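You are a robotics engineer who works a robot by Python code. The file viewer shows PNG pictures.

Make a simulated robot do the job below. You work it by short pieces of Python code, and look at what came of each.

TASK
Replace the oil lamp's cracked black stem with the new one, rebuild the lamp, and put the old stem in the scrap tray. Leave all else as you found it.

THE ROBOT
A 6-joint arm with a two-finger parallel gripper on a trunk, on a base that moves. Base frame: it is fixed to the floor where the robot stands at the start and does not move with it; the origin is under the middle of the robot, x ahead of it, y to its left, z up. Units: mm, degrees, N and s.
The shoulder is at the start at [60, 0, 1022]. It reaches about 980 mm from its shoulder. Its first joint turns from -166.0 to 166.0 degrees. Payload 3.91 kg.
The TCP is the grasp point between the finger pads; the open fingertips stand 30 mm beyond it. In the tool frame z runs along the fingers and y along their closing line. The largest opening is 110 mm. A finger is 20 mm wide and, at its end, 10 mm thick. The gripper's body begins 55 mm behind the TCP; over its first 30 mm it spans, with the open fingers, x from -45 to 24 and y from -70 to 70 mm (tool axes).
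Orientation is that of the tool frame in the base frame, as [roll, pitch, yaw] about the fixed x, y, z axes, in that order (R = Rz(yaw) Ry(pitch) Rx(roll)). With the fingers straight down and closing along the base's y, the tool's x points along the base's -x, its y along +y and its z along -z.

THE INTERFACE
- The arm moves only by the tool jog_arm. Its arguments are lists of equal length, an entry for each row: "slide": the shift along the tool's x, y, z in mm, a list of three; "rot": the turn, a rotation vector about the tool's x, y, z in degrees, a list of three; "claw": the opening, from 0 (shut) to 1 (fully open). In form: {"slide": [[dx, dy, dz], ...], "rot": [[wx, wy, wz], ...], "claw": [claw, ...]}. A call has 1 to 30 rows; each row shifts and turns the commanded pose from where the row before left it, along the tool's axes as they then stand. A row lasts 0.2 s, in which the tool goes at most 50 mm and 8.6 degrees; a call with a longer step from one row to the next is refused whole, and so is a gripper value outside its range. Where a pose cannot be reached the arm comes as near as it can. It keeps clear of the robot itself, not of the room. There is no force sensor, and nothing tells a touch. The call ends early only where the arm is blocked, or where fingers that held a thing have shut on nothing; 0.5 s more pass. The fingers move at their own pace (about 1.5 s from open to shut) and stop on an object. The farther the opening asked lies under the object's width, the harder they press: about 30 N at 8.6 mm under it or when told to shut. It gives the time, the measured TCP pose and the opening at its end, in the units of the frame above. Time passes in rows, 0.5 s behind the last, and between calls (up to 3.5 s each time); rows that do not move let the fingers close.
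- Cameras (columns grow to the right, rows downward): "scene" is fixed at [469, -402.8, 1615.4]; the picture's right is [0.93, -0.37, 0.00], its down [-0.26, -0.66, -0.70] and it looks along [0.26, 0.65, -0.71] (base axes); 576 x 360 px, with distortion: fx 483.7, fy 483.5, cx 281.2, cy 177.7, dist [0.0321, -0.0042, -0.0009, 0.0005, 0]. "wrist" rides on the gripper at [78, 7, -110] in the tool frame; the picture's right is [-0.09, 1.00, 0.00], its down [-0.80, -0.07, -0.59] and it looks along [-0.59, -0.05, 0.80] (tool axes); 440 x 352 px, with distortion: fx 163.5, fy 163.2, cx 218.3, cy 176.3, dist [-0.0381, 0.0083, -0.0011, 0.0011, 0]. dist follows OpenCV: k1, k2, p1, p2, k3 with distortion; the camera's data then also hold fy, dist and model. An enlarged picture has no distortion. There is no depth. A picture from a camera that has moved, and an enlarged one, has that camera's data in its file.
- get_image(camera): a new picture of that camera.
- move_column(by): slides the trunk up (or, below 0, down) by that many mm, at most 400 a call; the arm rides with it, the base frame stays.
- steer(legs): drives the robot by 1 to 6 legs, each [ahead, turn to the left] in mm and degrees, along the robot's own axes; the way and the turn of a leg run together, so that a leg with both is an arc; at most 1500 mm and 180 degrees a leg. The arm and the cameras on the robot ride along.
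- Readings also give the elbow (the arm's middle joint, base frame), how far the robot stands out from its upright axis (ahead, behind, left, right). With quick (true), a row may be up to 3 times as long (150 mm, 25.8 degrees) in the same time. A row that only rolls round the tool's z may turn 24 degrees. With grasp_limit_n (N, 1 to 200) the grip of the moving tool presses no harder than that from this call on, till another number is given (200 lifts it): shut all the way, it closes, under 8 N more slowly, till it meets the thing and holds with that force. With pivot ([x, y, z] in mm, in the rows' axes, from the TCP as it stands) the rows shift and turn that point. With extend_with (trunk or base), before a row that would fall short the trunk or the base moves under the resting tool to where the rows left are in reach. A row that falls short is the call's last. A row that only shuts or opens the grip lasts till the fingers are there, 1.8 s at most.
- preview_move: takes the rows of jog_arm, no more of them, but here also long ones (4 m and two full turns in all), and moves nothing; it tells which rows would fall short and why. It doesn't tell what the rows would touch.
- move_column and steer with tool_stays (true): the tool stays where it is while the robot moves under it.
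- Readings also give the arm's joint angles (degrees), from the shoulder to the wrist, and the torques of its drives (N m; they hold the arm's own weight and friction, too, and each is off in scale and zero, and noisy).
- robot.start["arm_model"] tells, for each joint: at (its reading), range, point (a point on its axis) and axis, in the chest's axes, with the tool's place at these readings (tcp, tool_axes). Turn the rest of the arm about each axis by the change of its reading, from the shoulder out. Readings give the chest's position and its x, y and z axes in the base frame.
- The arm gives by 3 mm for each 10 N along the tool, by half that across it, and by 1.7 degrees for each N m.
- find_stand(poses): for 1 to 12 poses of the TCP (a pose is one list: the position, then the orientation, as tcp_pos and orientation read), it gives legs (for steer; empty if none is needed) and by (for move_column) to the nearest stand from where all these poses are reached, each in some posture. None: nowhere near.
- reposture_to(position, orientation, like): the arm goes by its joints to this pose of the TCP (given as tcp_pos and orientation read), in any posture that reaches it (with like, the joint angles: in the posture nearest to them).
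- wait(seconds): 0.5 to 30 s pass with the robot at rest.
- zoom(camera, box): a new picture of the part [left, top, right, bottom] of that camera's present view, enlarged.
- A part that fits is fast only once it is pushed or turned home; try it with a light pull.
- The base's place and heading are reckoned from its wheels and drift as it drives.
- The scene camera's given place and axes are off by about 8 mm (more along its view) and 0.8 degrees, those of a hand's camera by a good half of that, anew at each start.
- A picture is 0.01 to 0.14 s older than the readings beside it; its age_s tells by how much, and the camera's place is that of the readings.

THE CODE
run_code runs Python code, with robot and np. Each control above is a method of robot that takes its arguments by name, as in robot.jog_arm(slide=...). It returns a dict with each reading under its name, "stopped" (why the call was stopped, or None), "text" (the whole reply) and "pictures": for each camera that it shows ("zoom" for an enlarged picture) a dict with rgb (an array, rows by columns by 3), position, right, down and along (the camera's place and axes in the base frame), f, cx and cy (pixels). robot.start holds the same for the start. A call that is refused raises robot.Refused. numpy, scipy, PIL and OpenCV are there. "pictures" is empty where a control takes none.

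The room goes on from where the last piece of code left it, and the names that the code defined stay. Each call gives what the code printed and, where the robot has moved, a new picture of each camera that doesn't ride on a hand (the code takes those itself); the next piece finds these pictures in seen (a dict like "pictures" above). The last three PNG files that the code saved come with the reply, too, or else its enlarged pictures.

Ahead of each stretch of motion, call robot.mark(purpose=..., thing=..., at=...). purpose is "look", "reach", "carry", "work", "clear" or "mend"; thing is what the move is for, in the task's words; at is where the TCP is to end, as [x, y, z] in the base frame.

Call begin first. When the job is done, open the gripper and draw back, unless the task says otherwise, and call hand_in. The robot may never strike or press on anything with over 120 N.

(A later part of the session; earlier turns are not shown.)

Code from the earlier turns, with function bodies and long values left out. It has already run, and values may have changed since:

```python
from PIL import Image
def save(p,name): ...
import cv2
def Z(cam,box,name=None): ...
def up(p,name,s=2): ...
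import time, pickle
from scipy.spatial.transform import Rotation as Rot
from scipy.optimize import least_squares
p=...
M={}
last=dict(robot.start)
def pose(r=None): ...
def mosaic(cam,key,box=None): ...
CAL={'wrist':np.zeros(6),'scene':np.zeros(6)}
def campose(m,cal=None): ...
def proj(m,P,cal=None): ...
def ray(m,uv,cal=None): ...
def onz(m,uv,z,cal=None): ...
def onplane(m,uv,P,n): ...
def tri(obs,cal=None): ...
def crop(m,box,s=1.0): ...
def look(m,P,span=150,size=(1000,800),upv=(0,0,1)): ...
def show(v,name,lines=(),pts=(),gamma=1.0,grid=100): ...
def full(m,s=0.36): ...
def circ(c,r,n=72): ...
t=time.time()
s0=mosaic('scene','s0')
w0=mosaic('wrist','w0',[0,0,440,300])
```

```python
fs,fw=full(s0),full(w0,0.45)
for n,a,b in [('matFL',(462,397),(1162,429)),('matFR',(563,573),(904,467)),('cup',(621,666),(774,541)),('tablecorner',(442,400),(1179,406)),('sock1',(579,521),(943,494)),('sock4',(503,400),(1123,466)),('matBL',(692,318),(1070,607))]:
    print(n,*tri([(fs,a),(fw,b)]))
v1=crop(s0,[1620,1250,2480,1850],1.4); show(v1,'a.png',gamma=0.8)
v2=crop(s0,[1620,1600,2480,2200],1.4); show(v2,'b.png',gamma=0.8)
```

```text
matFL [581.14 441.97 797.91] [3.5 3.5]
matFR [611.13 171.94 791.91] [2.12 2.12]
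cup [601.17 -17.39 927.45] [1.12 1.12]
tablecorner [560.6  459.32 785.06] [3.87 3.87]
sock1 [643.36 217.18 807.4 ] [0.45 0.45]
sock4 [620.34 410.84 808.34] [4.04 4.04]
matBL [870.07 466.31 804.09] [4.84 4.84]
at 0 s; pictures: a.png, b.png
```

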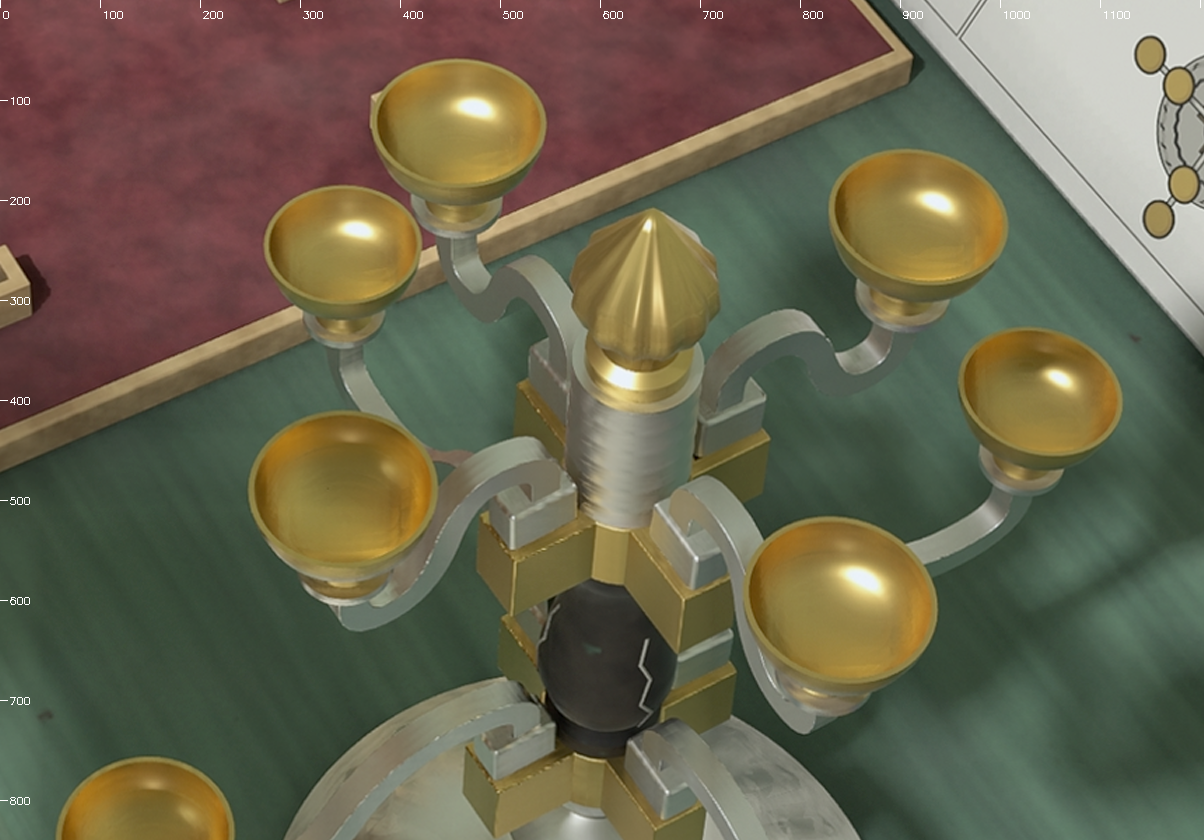

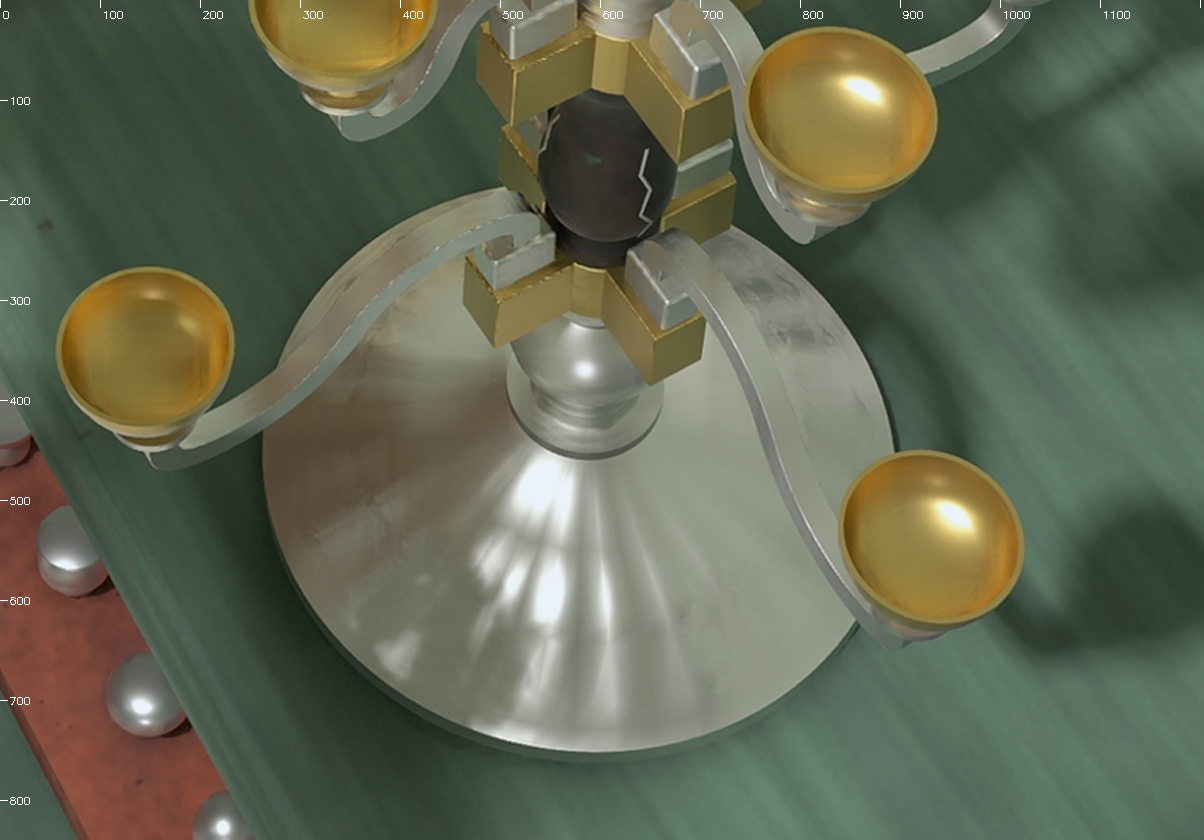

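```python
low=[onz(v2,(146,347),927.5),onz(v2,(931,537),927.5),onz(v1,(1041,392),927.5),onz(v1,(343,245),927.5)]
print(np.array(low)); C=np.mean(low,0); print(C,[ (np.linalg.norm((p-C)[:2]).round(1),np.degrees(np.arctan2(*(p-C)[1::-1])).round(1)) for p in low])
def onaxis(v,uv,C):
    o,d=ray(v,uv); t=((C[:2]-o[:2])@d[:2])/(d[:2]@d[:2]); return o+t*d
print('tip',onaxis(v1,(652,209),C))
for z in (1000,1010,1020,1030):
    upc=[onz(v1,p,z) for p in [(343,488),(841,600),(918,217),(459,124)]]; c=np.mean(upc,0); print(z,c,[ (np.linalg.norm((p-c)[:2]).round(1),np.degrees(np.arctan2(*(p-c)[1::-1])).round(1)) for p in upc])
print('sleeve top',onaxis(v1,(638,366),C))
# rectify sheet
src=np.float32([(836,98),(1137,325),(932,583),(706,327)])/0.36
Hh=cv2.getPerspectiveTransform(src,np.float32([(0,0),(2400,0),(2400,1700),(0,1700)]))
sh=cv2.warpPerspective(s0['rgb'],Hh,(2400,1700),flags=cv2.INTER_CUBIC)
Image.fromarray(sh[100:1200,:1450]).save('a.png');Image.fromarray(sh[100:1200,1400:]).save('b.png');Image.fromarray(sh[1150:,:]).resize((1800,412)).save('c.png')
```

```text
[[ 601.7   -15.54  927.5 ]
 [ 722.12 -106.13  927.5 ]
 [ 812.96   13.37  927.5 ]
 [ 692.33  103.81  927.5 ]]
[707.28  -1.12 927.5 ] [(np.float64(106.6), np.float64(-172.2)), (np.float64(106.1), np.float64(-82.0)), (np.float64(106.7), np.float64(7.8)), (np.float64(106.0), np.float64(98.1))]
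tip [ 706.4    -0.6  1051.79]
1000 [ 711.19    6.44 1000.  ] [(np.float64(64.9), np.float64(-172.4)), (np.float64(64.8), np.float64(-81.8)), (np.float64(64.9), np.float64(7.9)), (np.float64(64.4), np.float64(98.2))]
1010 [ 707.26   -0.21 1010.  ] [(np.float64(63.8), np.float64(-172.4)), (np.float64(63.7), np.float64(-81.8)), (np.float64(63.8), np.float64(7.9)), (np.float64(63.4), np.float64(98.2))]
1020 [ 703.32   -6.86 1020.  ] [(np.float64(62.8), np.float64(-172.4)), (np.float64(62.7), np.float64(-81.8)), (np.float64(62.7), np.float64(7.9)), (np.float64(62.3), np.float64(98.2))]
1030 [ 699.39  -13.51 1030.  ] [(np.float64(61.7), np.float64(-172.4)), (np.float64(61.6), np.float64(-81.8)), (np.float64(61.7), np.float64(7.9)), (np.float64(61.3), np.float64(98.2))]
sleeve top [ 706.91   -0.91 1005.87]
at 0 s; pictures: a.png, b.png, c.png
```

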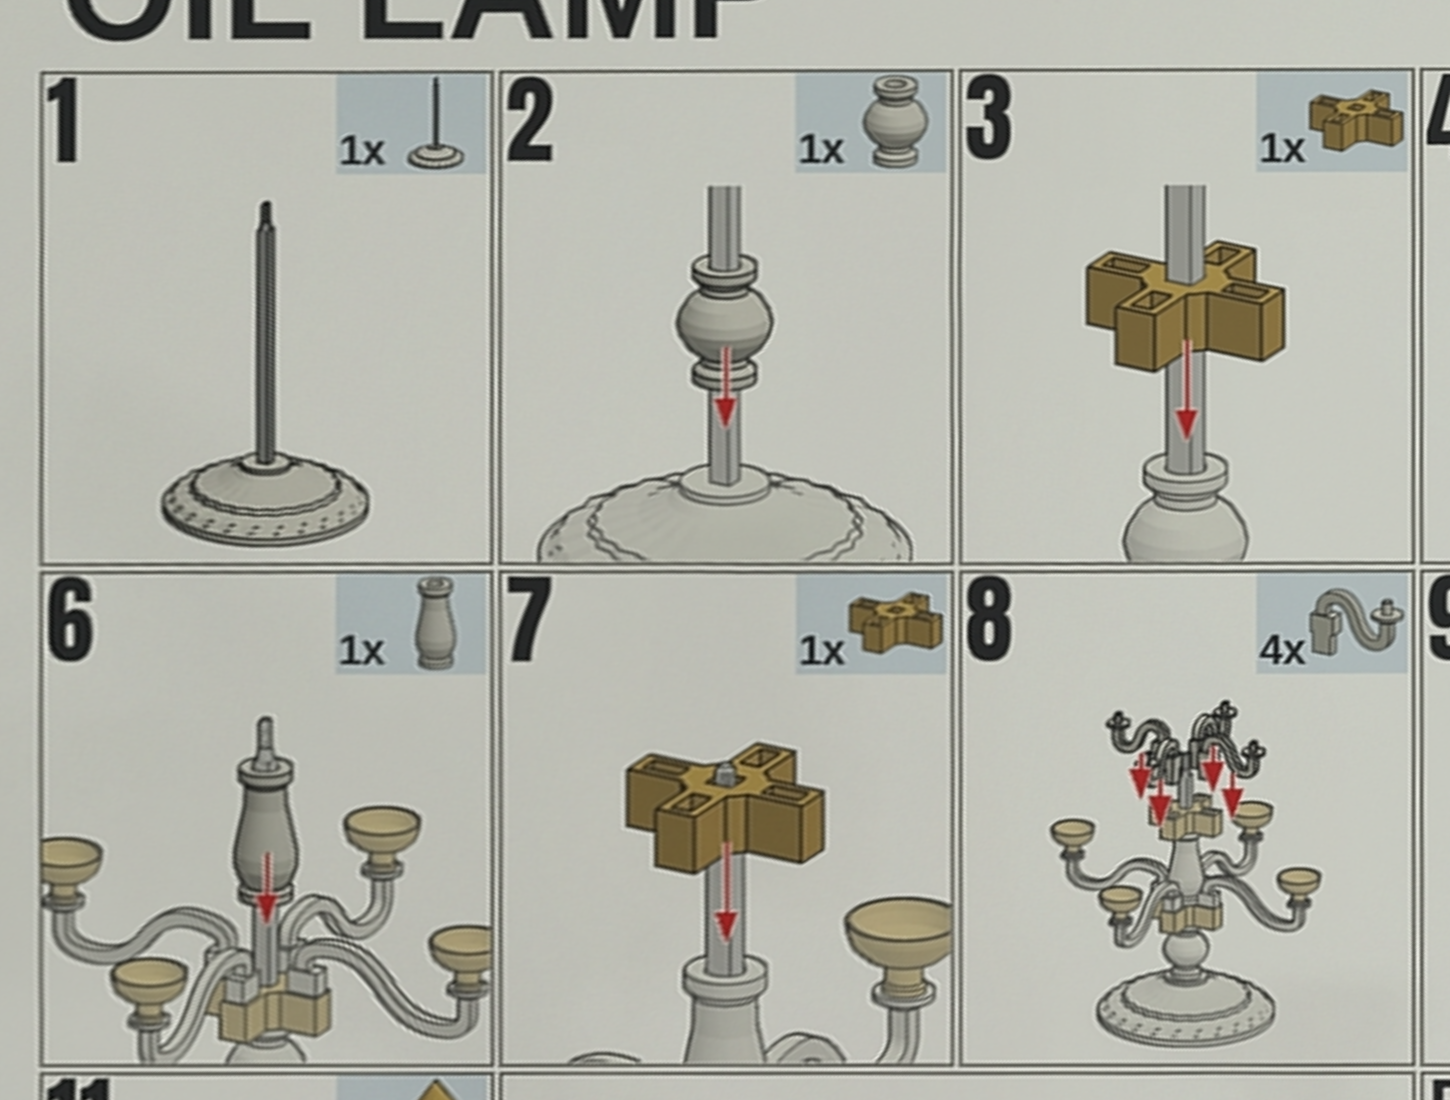

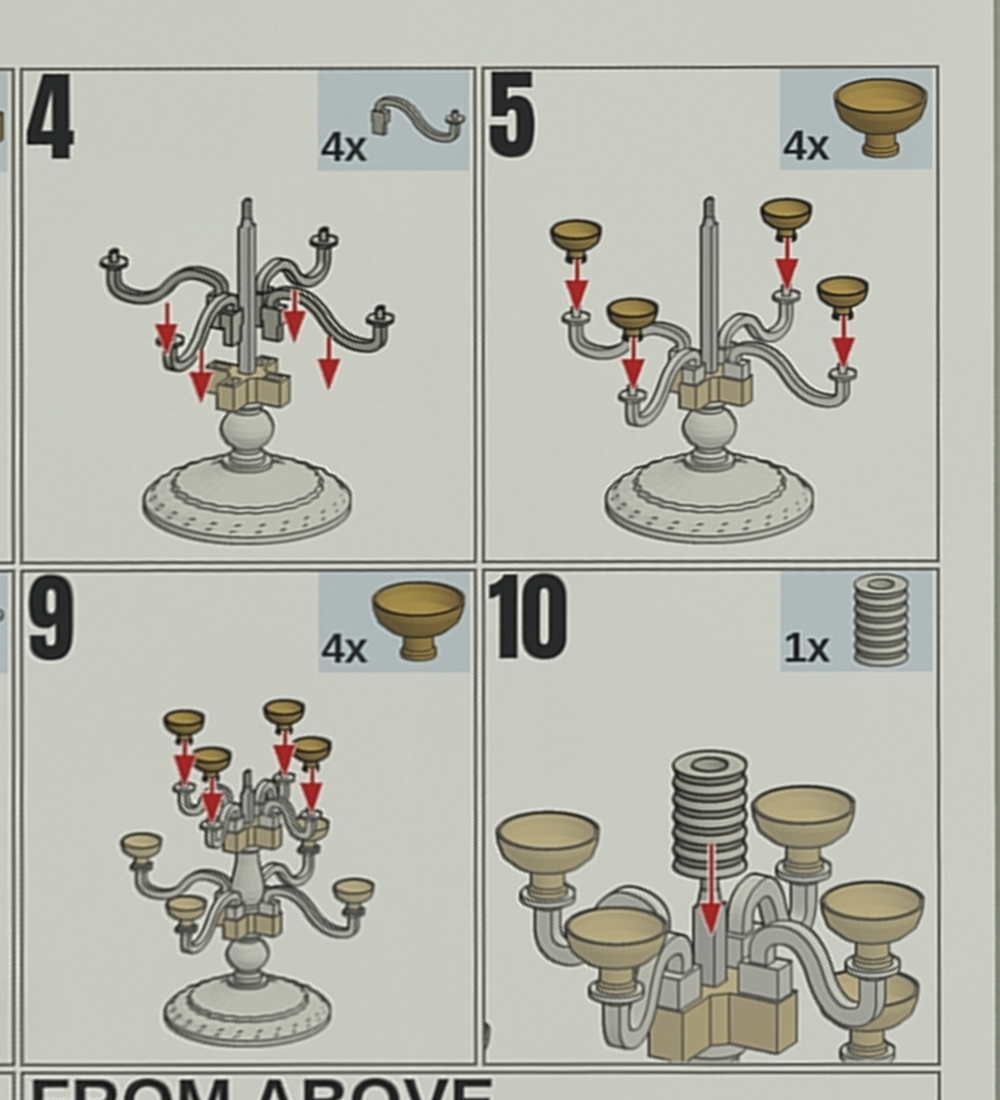

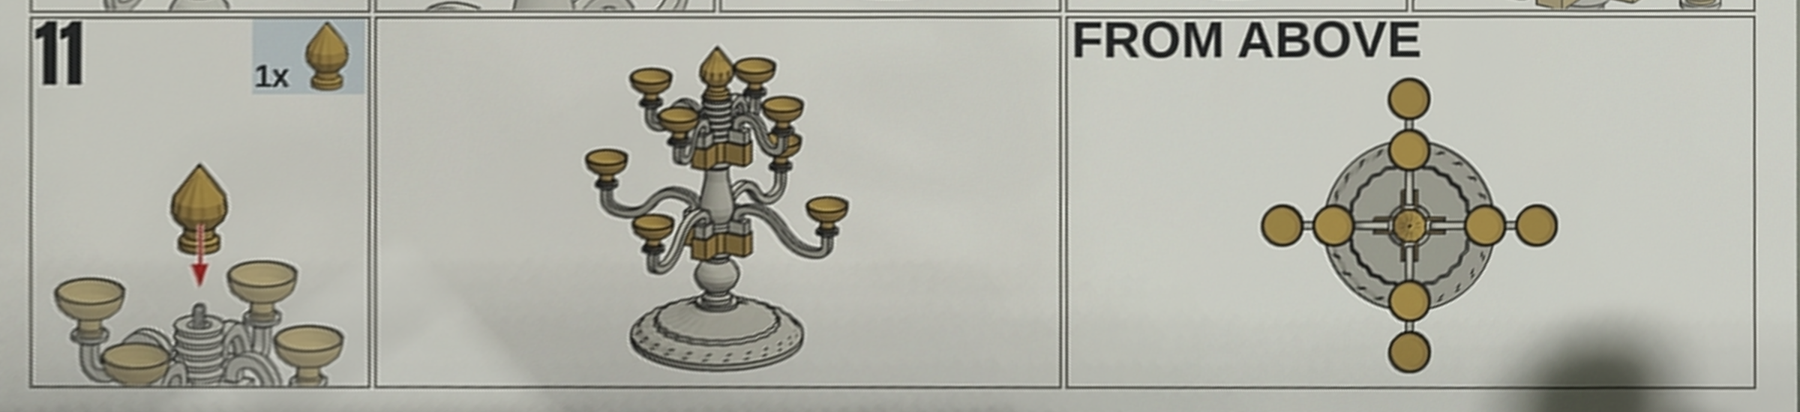

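```python
def Rz(a): return Rot.from_euler('z',a,degrees=True).as_matrix()
C0=np.array([707.0,-0.9,0]); YAW=8.0
def L2W(p,C=None,yaw=None): return (C0 if C is None else np.asarray(C))+np.asarray(p,float)@Rz(YAW if yaw is None else yaw).T
def fit_hub(obs):
    def f(x):
        L,w,zt,zb=x
        return np.concatenate([proj(v,L2W(np.array([L,s*w,zt if t else zb])@Rz(k*90).T))-uv for v,k,s,t,uv in obs])
    r=least_squares(f,[28,7,970,950]); print(r.x,r.fun); return r.x
fit_hub([(v1,2,-1,1,(479,513)),(v1,2,1,1,(514,563)),(v1,2,-1,0,(478,567)),(v1,2,1,0,(511,613)),(v1,3,-1,1,(683,600)),(v1,3,-1,0,(679,651)),(v1,0,-1,1,(770,437)),(v1,0,-1,0,(762,492)),(v1,1,1,1,(516,386))])
fit_hub([(v2,2,-1,1,(464,257)),(v2,2,1,1,(497,305)),(v2,2,-1,0,(463,303)),(v2,2,1,0,(495,347)),(v2,3,-1,1,(653,342)),(v2,3,-1,0,(649,384)),(v2,3,1,1,(706,318)),(v2,0,-1,1,(736,181))])
def ortho(m,P,ex,ey,w,h,res=8):
    # picture of the plane through P (centre), ex right, ey up
    xs,ys=np.meshgrid((np.arange(int(w*res))/res-w/2),(h/2-np.arange(int(h*res))/res))
    Q=np.asarray(P,float)+xs[...,None]*np.asarray(ex,float)+ys[...,None]*np.asarray(ey,float)
    uv=proj(m,Q).astype(np.float32); return cv2.remap(m['rgb'],uv[...,0],uv[...,1],cv2.INTER_CUBIC)
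def gridim(im,x0,y1,res,step=10,gamma=0.8,sx=1,sy=1):
    im=np.ascontiguousarray((255*(im/255.)**gamma).astype(np.uint8)); h,w=im.shape[:2]; ov=im.copy()
    for x in np.arange(np.ceil(x0/step)*step,x0+w/res,step):
        u=int(round((x-x0)*res)); cv2.line(ov,(u,0),(u,h),(255,255,255)); cv2.putText(im,'%g'%(x*sx),(u+2,12),0,0.4,(255,255,0)); cv2.putText(ov,'%g'%(x*sx),(u+2,12),0,0.4,(255,255,0))
    for y in np.arange(np.floor(y1/step)*step,y1-h/res,-step):
        u=int(round((y1-y)*res)); cv2.line(ov,(0,u),(w,u),(255,255,255)); cv2.putText(im,'%g'%(y*sy),(2,u-2),0,0.4,(255,255,0)); cv2.putText(ov,'%g'%(y*sy),(2,u-2),0,0.4,(255,255,0))
    return cv2.addWeighted(im,0.75,ov,0.25,0)
im=ortho(s0,L2W([0,-3,960]),Rz(8)[:,0],[0,0,1],180,200,6); Image.fromarray(gridim(im,-90,1060,6)).save('a.png')
im=ortho(s0,[850,-30,785],[0,-1,0],[1,0,0],1100,700,1.1); Image.fromarray(gridim(im,-520,1200,1.1,50,sx=-1)).save('b.png')
im=ortho(w0,[850,-30,785],[0,-1,0],[1,0,0],1100,700,1.1); Image.fromarray(gridim(im,-520,1200,1.1,50,sx=-1)).save('c.png')
```

```text
[ 29.14   6.33 971.02 953.81] [ 1.44  1.64  1.95 -0.13 -1.1  -0.67  0.82  1.32  0.79  0.77 -2.02  1.02 -0.39  0.99 -0.28 -1.97  1.32 -2.85]
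[ 29.31   6.22 888.86 872.33] [ 0.1   1.52 -0.62 -0.27 -1.84 -1.46 -2.04  0.49  1.02  0.06 -0.64  0.61 -0.93 -2.84 -1.66  1.2 ]
at 0 s; pictures: a.png, b.png, c.png
```

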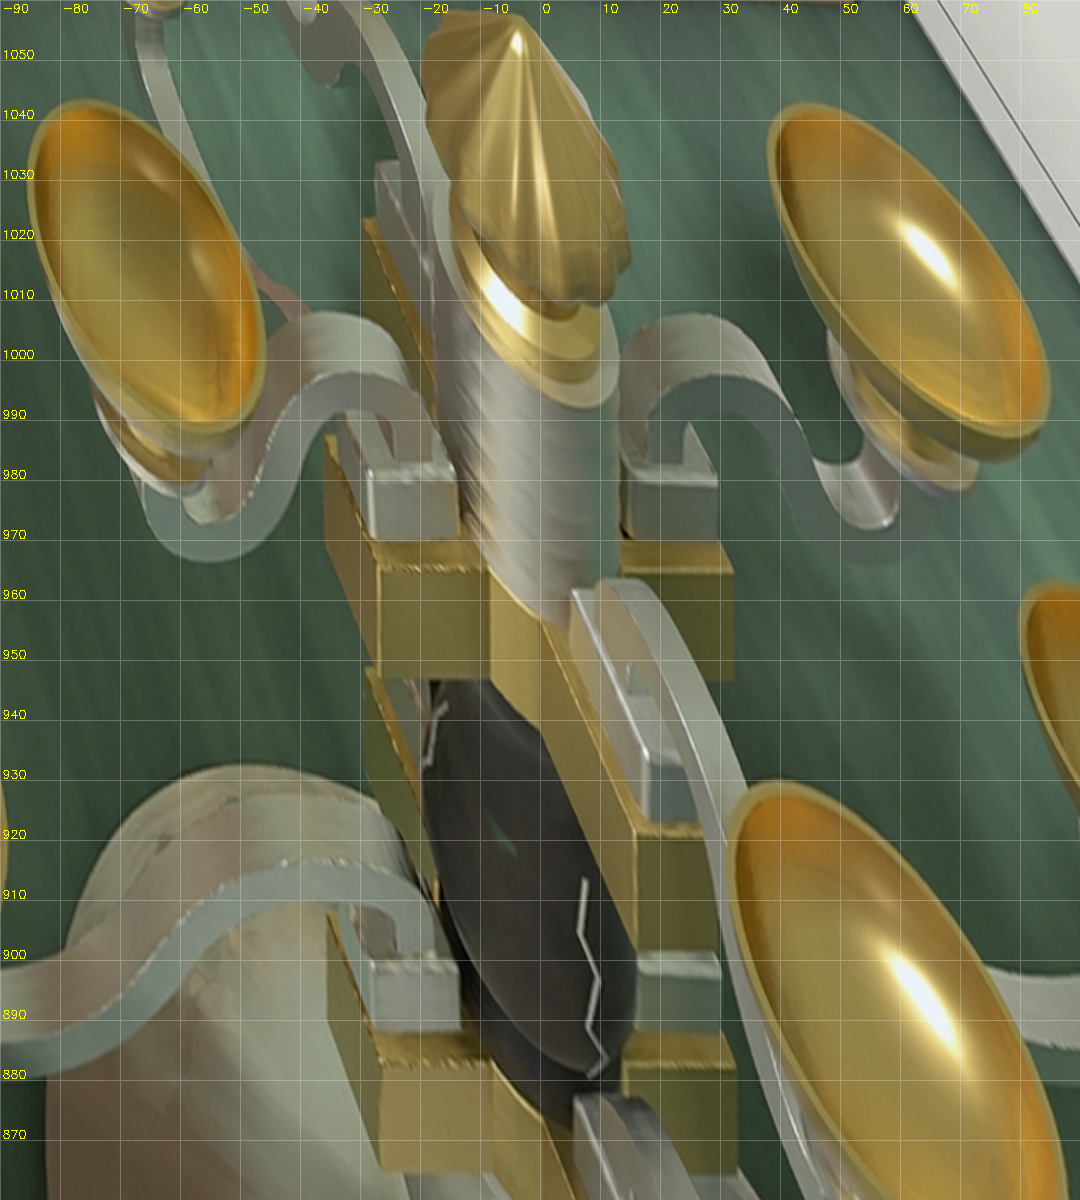

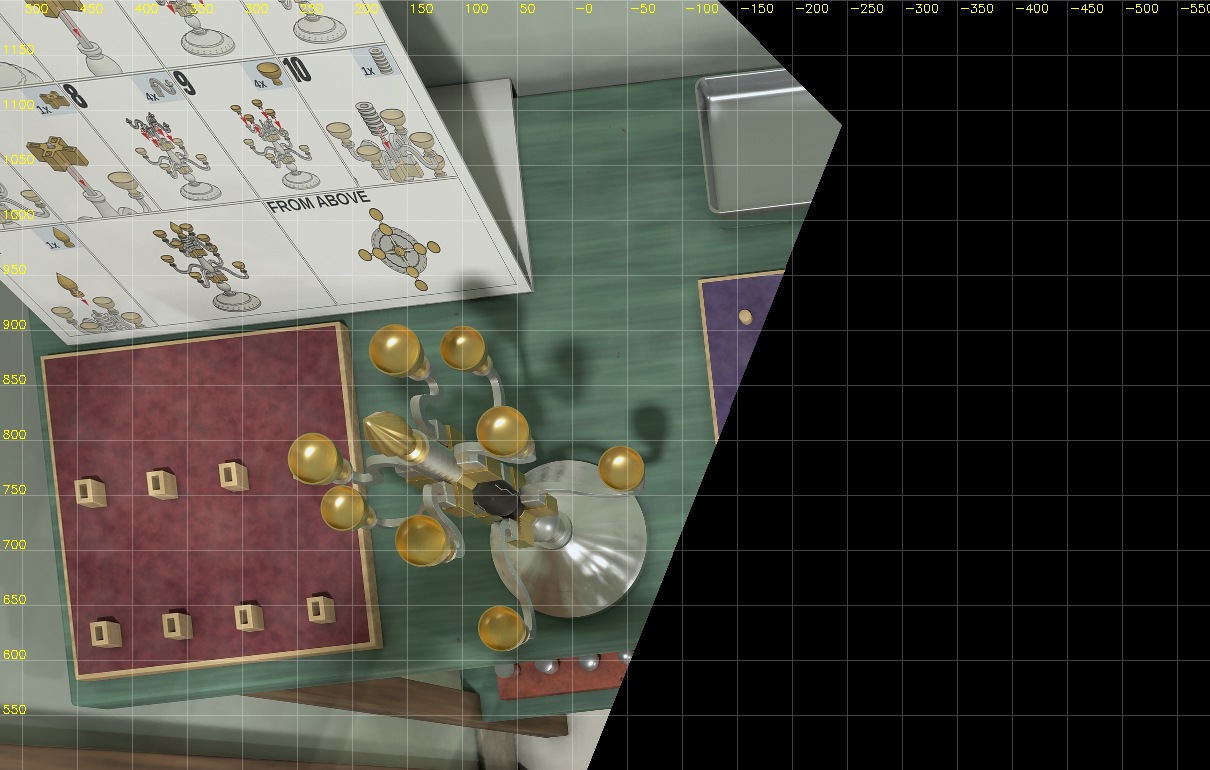

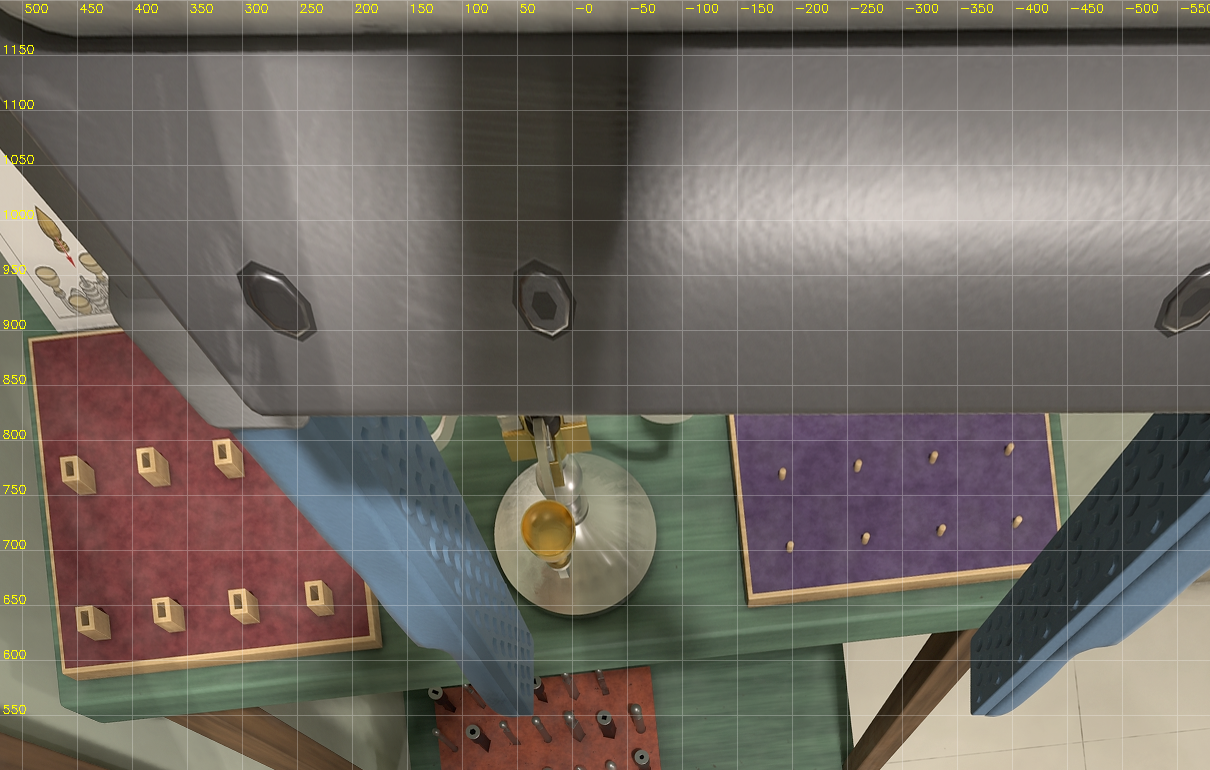

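```python
def Rtool(turn): return Rz(turn)@np.diag([-1.,1,-1])
def eul(R): return Rot.from_matrix(R).as_euler('xyz',degrees=True).tolist()
o=eul(Rtool(-127))
r=robot.find_stand(poses=[[707,0,1120]+o,[707,0,950]+o,[1045,-170,840]+o,[920,-370,840]+o,[830,300,815]+o]); print(r['text'])
r=robot.find_stand(poses=[[707,0,1120]+o,[707,0,950]+o,[1060,-200,840]+o,[1060,-200,900]+o]); print(r['text'])
# finger profile in the tool frame
T,R=pose()
for i,s in enumerate((1,-1)):
    im=ortho(w0,T+R@np.array([0,55*s,-15]),R[:,0],-R[:,2],80,110,7); Image.fromarray(gridim(im,-40,70,7,10,0.6,sy=-1)).save('ab'[i]+'.png')
```

```text
legs: [[0.0, -14.0], [309.2, 0.0], [0.0, 14.0]]
by: 0.0
legs: [[0.0, -26.6], [335.4, 0.0], [0.0, 26.6]]
by: 0.0
at 0 s; pictures: scene, a.png, b.png
```

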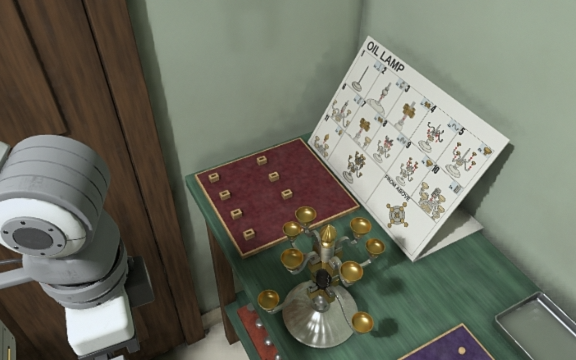

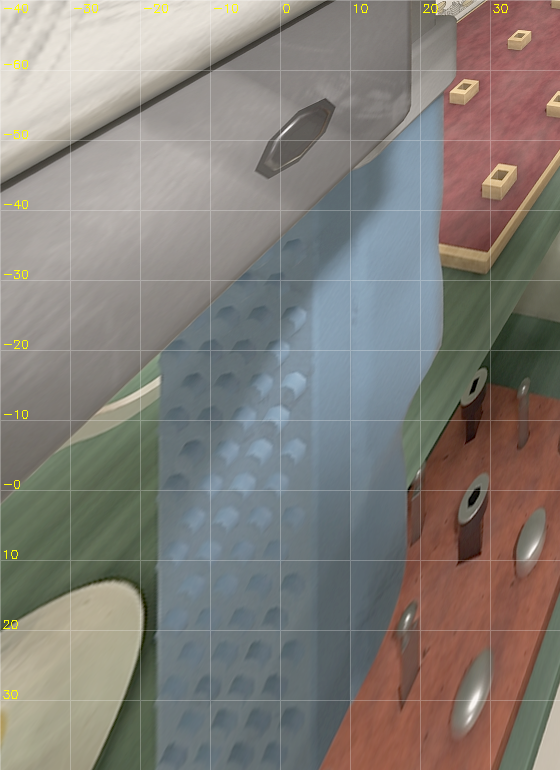

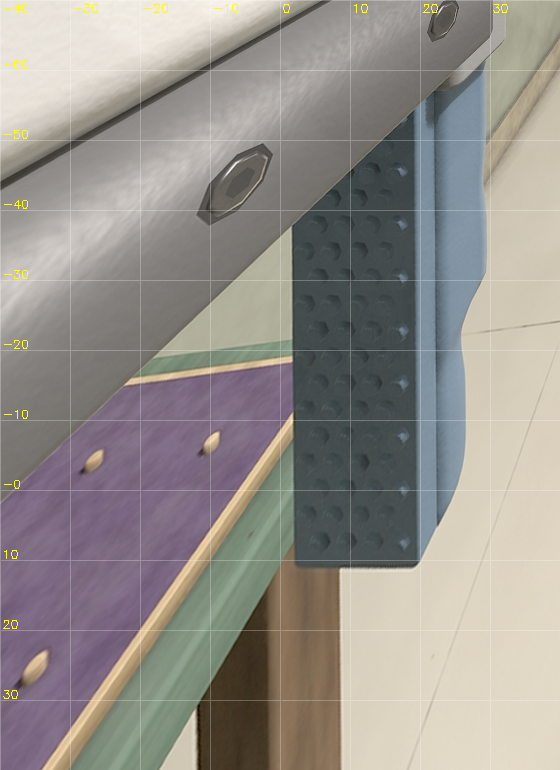

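```python
va=crop(w0,[700,980,1140,1420],2); vb=crop(w0,[1700,910,2140,1350],2)
show(va,'a.png',gamma=0.55); show(vb,'b.png',gamma=0.7)
```

```text
at 0 s; pictures: a.png, b.png
```

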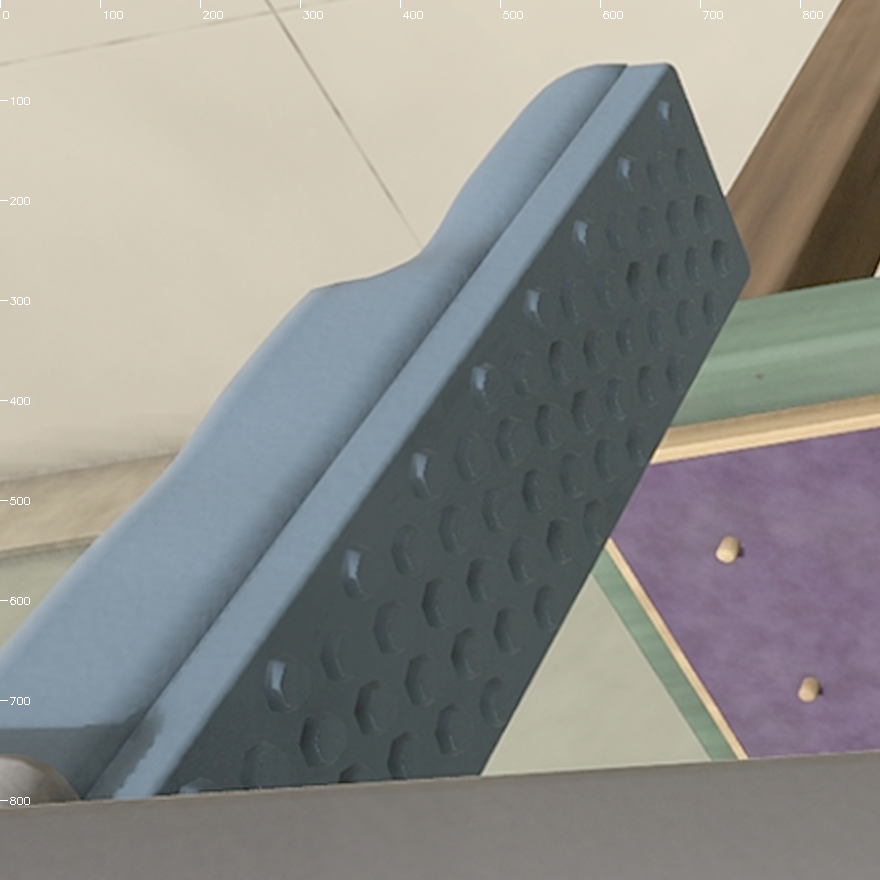

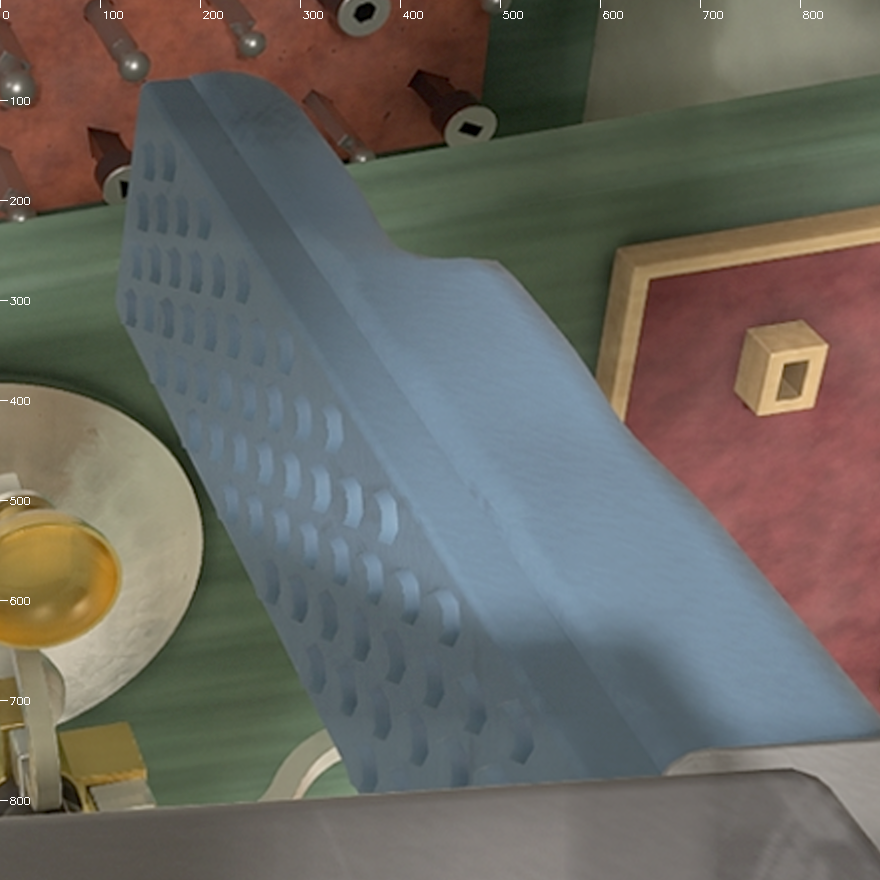

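```python
def T2W(m,p): T,R=m['tcp']; return T+np.asarray(p,float)@R.T
def linedist(v,A,B,uv,cal):
    a,b=proj(v,A,cal),proj(v,B,cal); d=(b-a)/np.linalg.norm(b-a); e=np.asarray(uv)-a; return d[0]*e[1]-d[1]*e[0]
def finger_res(cal,hw=10,zt=30,hy=55):
    r=[]
    for v,p,uv in [(va,(hw,-hy,zt),(674,62)),(va,(-hw,-hy,zt),(751,270)),(vb,(hw,hy,zt),(142,81)),(vb,(-hw,hy,zt),(115,309))]:
        r+=list(proj(v,T2W(v,p),cal)-uv)
    for v,x,y,uv in [(va,hw,-hy,(157,795)),(va,-hw,-hy,(481,775)),(vb,hw,hy,(487,632)),(vb,-hw,hy,(358,793))]:
        r.append(linedist(v,T2W(v,(x,y,30)),T2W(v,(x,y,-30)),uv,cal))
    return np.array(r)
r=least_squares(lambda x:np.r_[finger_res({'wrist':x})/2,x[:3]/5,x[3:]/0.45],np.zeros(6)); print(r.x,finger_res({'wrist':r.x}))
CAL['wrist']=r.x; T,R=pose(); print((campose(w0)[0]-T)@R,(w0['pos0']-T)@R)
for n,a,b in [('matFL',(462,397),(1162,429)),('matFR',(563,573),(904,467)),('cup',(621,666),(774,541)),('tablecorner',(442,400),(1179,406)),('sock1',(579,521),(943,494)),('sock4',(503,400),(1123,466)),('matBL',(692,318),(1070,607))]:
    print(n,*tri([(fs,a),(fw,b)]))
# table's and shelf's front edge, legs, own base
print(onz(fw,[(856,322),(568,364)],0), onz(fw,[(620,157),(780,142)],150))
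```

```text
[ 5.24 -2.27  7.74 -0.35  0.39 -0.01] [-2.81 -5.36  2.84  4.45  0.34 -3.24 -0.55  2.92 -2.92  6.38  3.38 -6.19]
[  74.86   12.71 -102.83] [  78.09    7.74 -110.4 ]
matFL [580.02 437.68 803.64] [4.69 4.69]
matFR [611.7  174.4  792.72] [0.41 0.41]
cup [603.02 -12.46 923.6 ] [1.45 1.45]
tablecorner [559.46 453.65 791.96] [4.96 4.96]
sock1 [643.52 219.21 808.51] [2.74 2.74]
sock4 [619.24 408.44 812.66] [5.48 5.48]
matBL [869.47 468.43 805.48] [7.42 7.42]
[[ 642.95  415.97    0.  ]
 [ 686.34 -370.43    0.  ]] [[ 261.53 -160.83  150.  ]
 [ 265.04  146.61  150.  ]]
at 0 s; pictures: none, as the robot has not moved
```

```python
LOG=[]
def upd(r):
    global last
    last=r; LOG.append({k:v for k,v in r.items() if k!='pictures'}); return r
robot.mark(purpose='reach',thing="oil lamp's finial",at=[686,-121,1156])
r=upd(robot.steer(legs=[[290,0]])); print(r['text'])
w1=mosaic('wrist','w1',[0,0,440,230]); show(crop(w1,[0,0,2900,1550],0.5),'a.png')
```

```text
clock: 2.6
tcp_pos: [688.2, -120.7, 1155.1]
orientation: [180.0, 0.0, 179.7]
opening: 110.0
joint angles: [19.8, -6.6, 0.0, 112.3, 0.0, 74.4, -19.8]
joint torques: [0.18, -7.63, -0.21, -8.24, -0.07, -0.04, 0.06]
elbow: [341.0, 5.1, 1426.6]
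trunk travel left (down, up): [-447.0, 163.0]
robot x, y, heading: [293.9, 2.4, -0.3]
stands out: [447.0, 260.0, 263.0, 263.0]
chest position: [291.7, 1.5, 1022.2]
chest axes: [[1.0, -0.0045, -0.0005], [0.0045, 1.0, 0.0], [0.0005, 0.0, 1.0]]
at 3 s; pictures: scene, a.png
```

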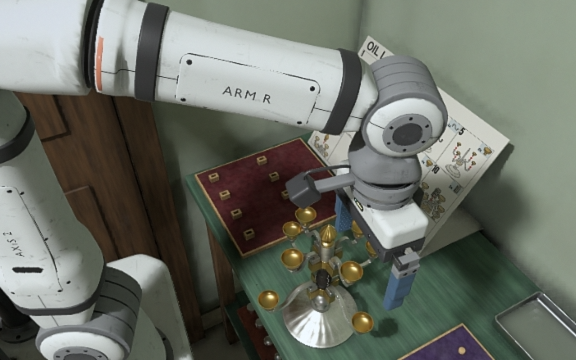

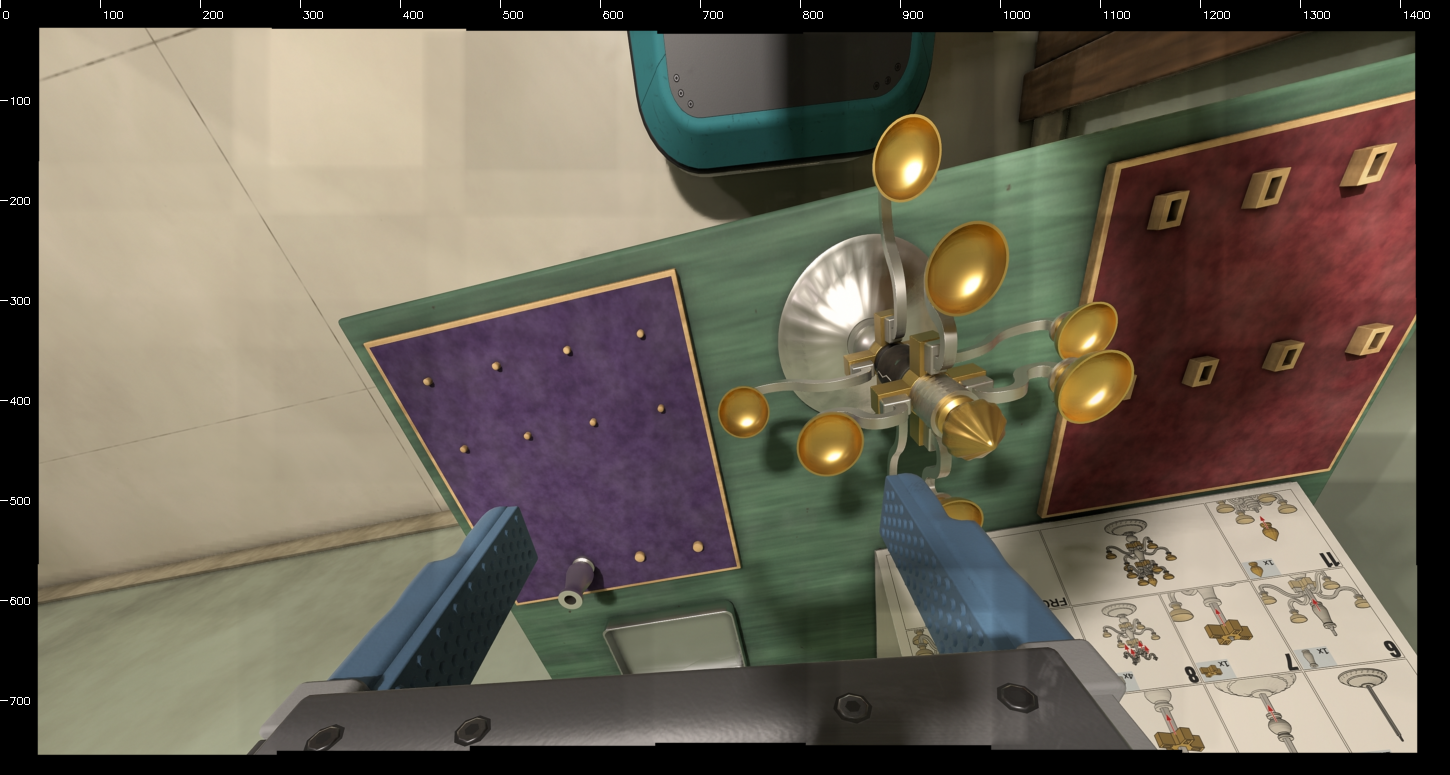

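```python
s1=mosaic('scene','s1',[320,170,440,320])
f1=crop(w1,[0,0,2900,1550],0.5)
print(onz(f1,[(698,547),(640,557),(582,566),(364,344),(675,270),(740,568),(516,604)],795))
vs1=crop(s1,[2380,1560,2700,1960],2.4); show(vs1,'a.png',gamma=0.7)
v3=crop(w1,[1400,420,2300,1020],1.6); show(v3,'b.png',gamma=0.8)
v4=crop(w1,[1060,1050,1540,1380],2.6); show(v4,'c.png',gamma=0.8)
```

```text
[[ 908.5  -163.55  795.  ]
 [ 916.   -231.1   795.  ]
 [ 922.32 -300.24  795.  ]
 [ 674.51 -426.57  795.  ]
 [ 644.49 -149.92  795.  ]
 [ 941.69 -118.51  795.  ]
 [ 970.8  -395.57  795.  ]]
at 3 s; pictures: a.png, b.png, c.png
```

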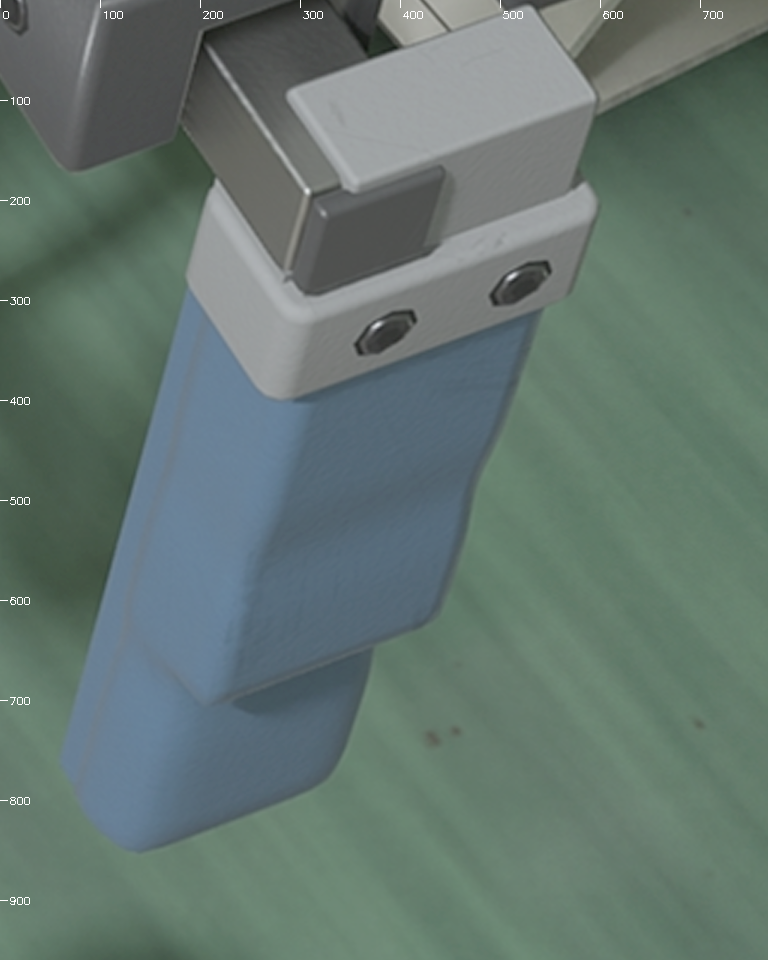

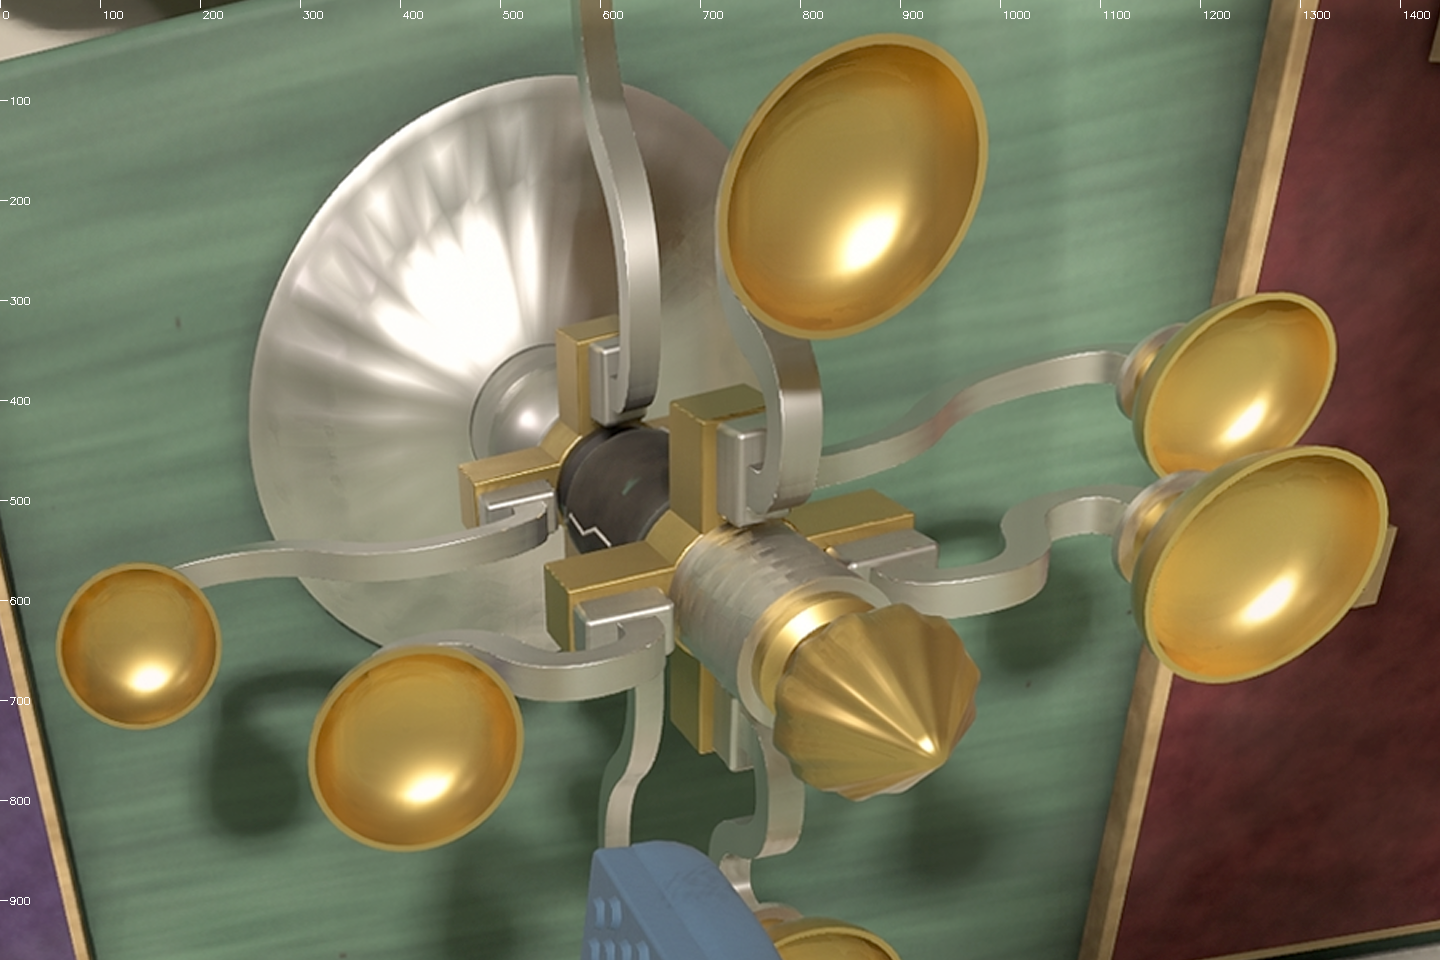

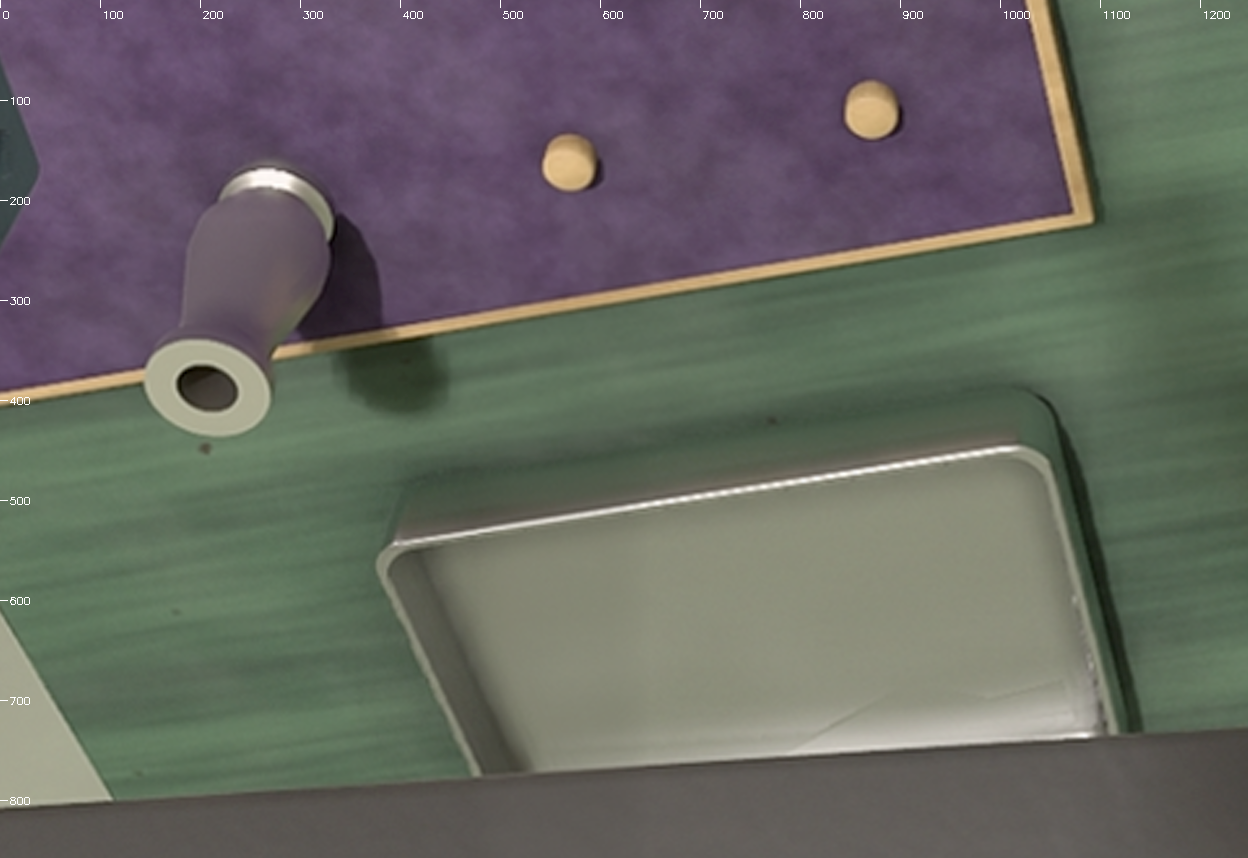

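```python
from scipy.ndimage import map_coordinates, gaussian_filter1d
def snap(v,uv,nrm,w=8,sig=1.2,pick='max'):
    # strongest colour edge along the normals
    ts=np.arange(-w,w+0.01,0.25); Q=uv[:,None,:]+ts[None,:,None]*nrm[:,None,:]
    tg=np.stack([-nrm[:,1],nrm[:,0]],1)
    pr=0
    for k in (-1.5,0,1.5):
        Qk=Q+k*tg[:,None,:]
        pr=pr+np.stack([map_coordinates(v['rgb'][...,c],[Qk[...,1],Qk[...,0]],order=1,output=float) for c in range(3)],-1)/3
    g=np.linalg.norm(gaussian_filter1d(pr,sig*4,axis=1,order=1),axis=-1)*4
    i=g.argmax(1); return uv+ts[i][:,None]*nrm,g.max(1)
def snapcurve(v,uv,w=8,sig=1.2):
    tg=np.gradient(uv,axis=0); n=np.stack([tg[:,1],-tg[:,0]],1); n/=np.linalg.norm(n,axis=1,keepdims=True); return snap(v,uv,n,w,sig)
def circres(v,uv,c,r,cal=None):
    P=onz(v,uv,c[2],cal); return np.linalg.norm(P[:,:2]-np.asarray(c)[:2],axis=1)-r
def fitcirc(v,uv,z,r=None):
    P=onz(v,np.asarray(uv,float),z)[:,:2]; c=P.mean(0)
    if r is None:
        s=least_squares(lambda x:np.linalg.norm(P-x[:2],axis=1)-x[2],[*c,np.linalg.norm(P-c,axis=1).mean()],loss='cauchy',f_scale=0.15); return np.array([*s.x[:2],z]),s.x[2],s.fun
    s=least_squares(lambda x:np.linalg.norm(P-x[:2],axis=1)-r,c,loss='cauchy',f_scale=0.15); return np.array([*s.x[:2],z]),r,s.fun
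# point observations: name -> list of (view, uv)
OBS={
 'tip':[(v1,(652,209)),(v3,(937,756))],
 'U2+t':[(v1,(514,563)),(v3,(702,425))],
 'U2+b':[(v1,(511,613)),(v3,(670,402))],
 'U2-b':[(v1,(478,567)),(v3,(744,384))],
 'U3-t':[(v1,(683,600)),(v3,(568,592))],
 'U3-b':[(v1,(679,651)),(v3,(544,564))],
 'U1+t':[(v1,(516,386)),(v3,(913,513))],
 'U0-t':[(v1,(770,437)),(v3,(702,754))],
 'U0-b':[(v1,(762,492)),(v3,(672,717))],
 'L2+t':[(v2,(497,305)),(v3,(578,341))],
 'L2+b':[(v2,(495,347)),(v3,(557,328))],
 'L3-t':[(v2,(653,342)),(v3,(474,483))],
 'L3-b':[(v2,(649,384)),(v3,(459,464))],
 'spot1':[(v1,(45,716)),(f1,(1008.5,187.5))],
 'spot2':[(v1,(1134,338)),(v3,(1028,685))],
 'matFR':[(fs,(563,573)),(f1,(1112,164))],
 'purBL':[(fs,(1037,716)),(v4,(1094,222))],
}
for k,o in OBS.items(): print(k,*tri(o))
print(proj(vs1,T2W(s1,(10,-55,30))),proj(vs1,T2W(s1,(10,-55,-30))))
```

```text
tip [ 713.99   13.7  1031.12] [1.04 1.04]
U2+t [680.11  -5.29 962.19] [1.5 1.5]
U2+b [679.24  -6.69 947.71] [1.79 1.79]
U2-b [677.91   6.5  946.25] [2.02 2.02]
U3-t [706.51 -25.4  962.35] [1.32 1.32]
U3-b [706.33 -26.01 945.87] [1.68 1.68]
U1+t [701.06  39.23 952.62] [1.62 1.62]
U0-t [742.94   7.01 954.64] [0.73 0.73]
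U0-b [741.92   5.98 937.61] [1.12 1.12]
L2+t [679.62  -6.06 880.5 ] [1.86 1.86]
L2+b [679.26  -7.07 865.9 ] [1.98 1.98]
L3-t [706.1  -26.17 880.45] [1.35 1.35]
L3-b [705.78 -26.63 864.82] [1.7 1.7]
spot1 [616.76 105.55 785.9 ] [2.63 2.63]
spot2 [ 469.69 -359.36 1616.19] [38.42 38.42]
matFR [608.78 166.47 806.01] [1.68 1.68]
purBL [ 940.51 -118.19  795.19] [0.56 0.56]
[ -4.58 724.59] [111.54 294.82]
at 3 s; pictures: none, as the robot has not moved
```

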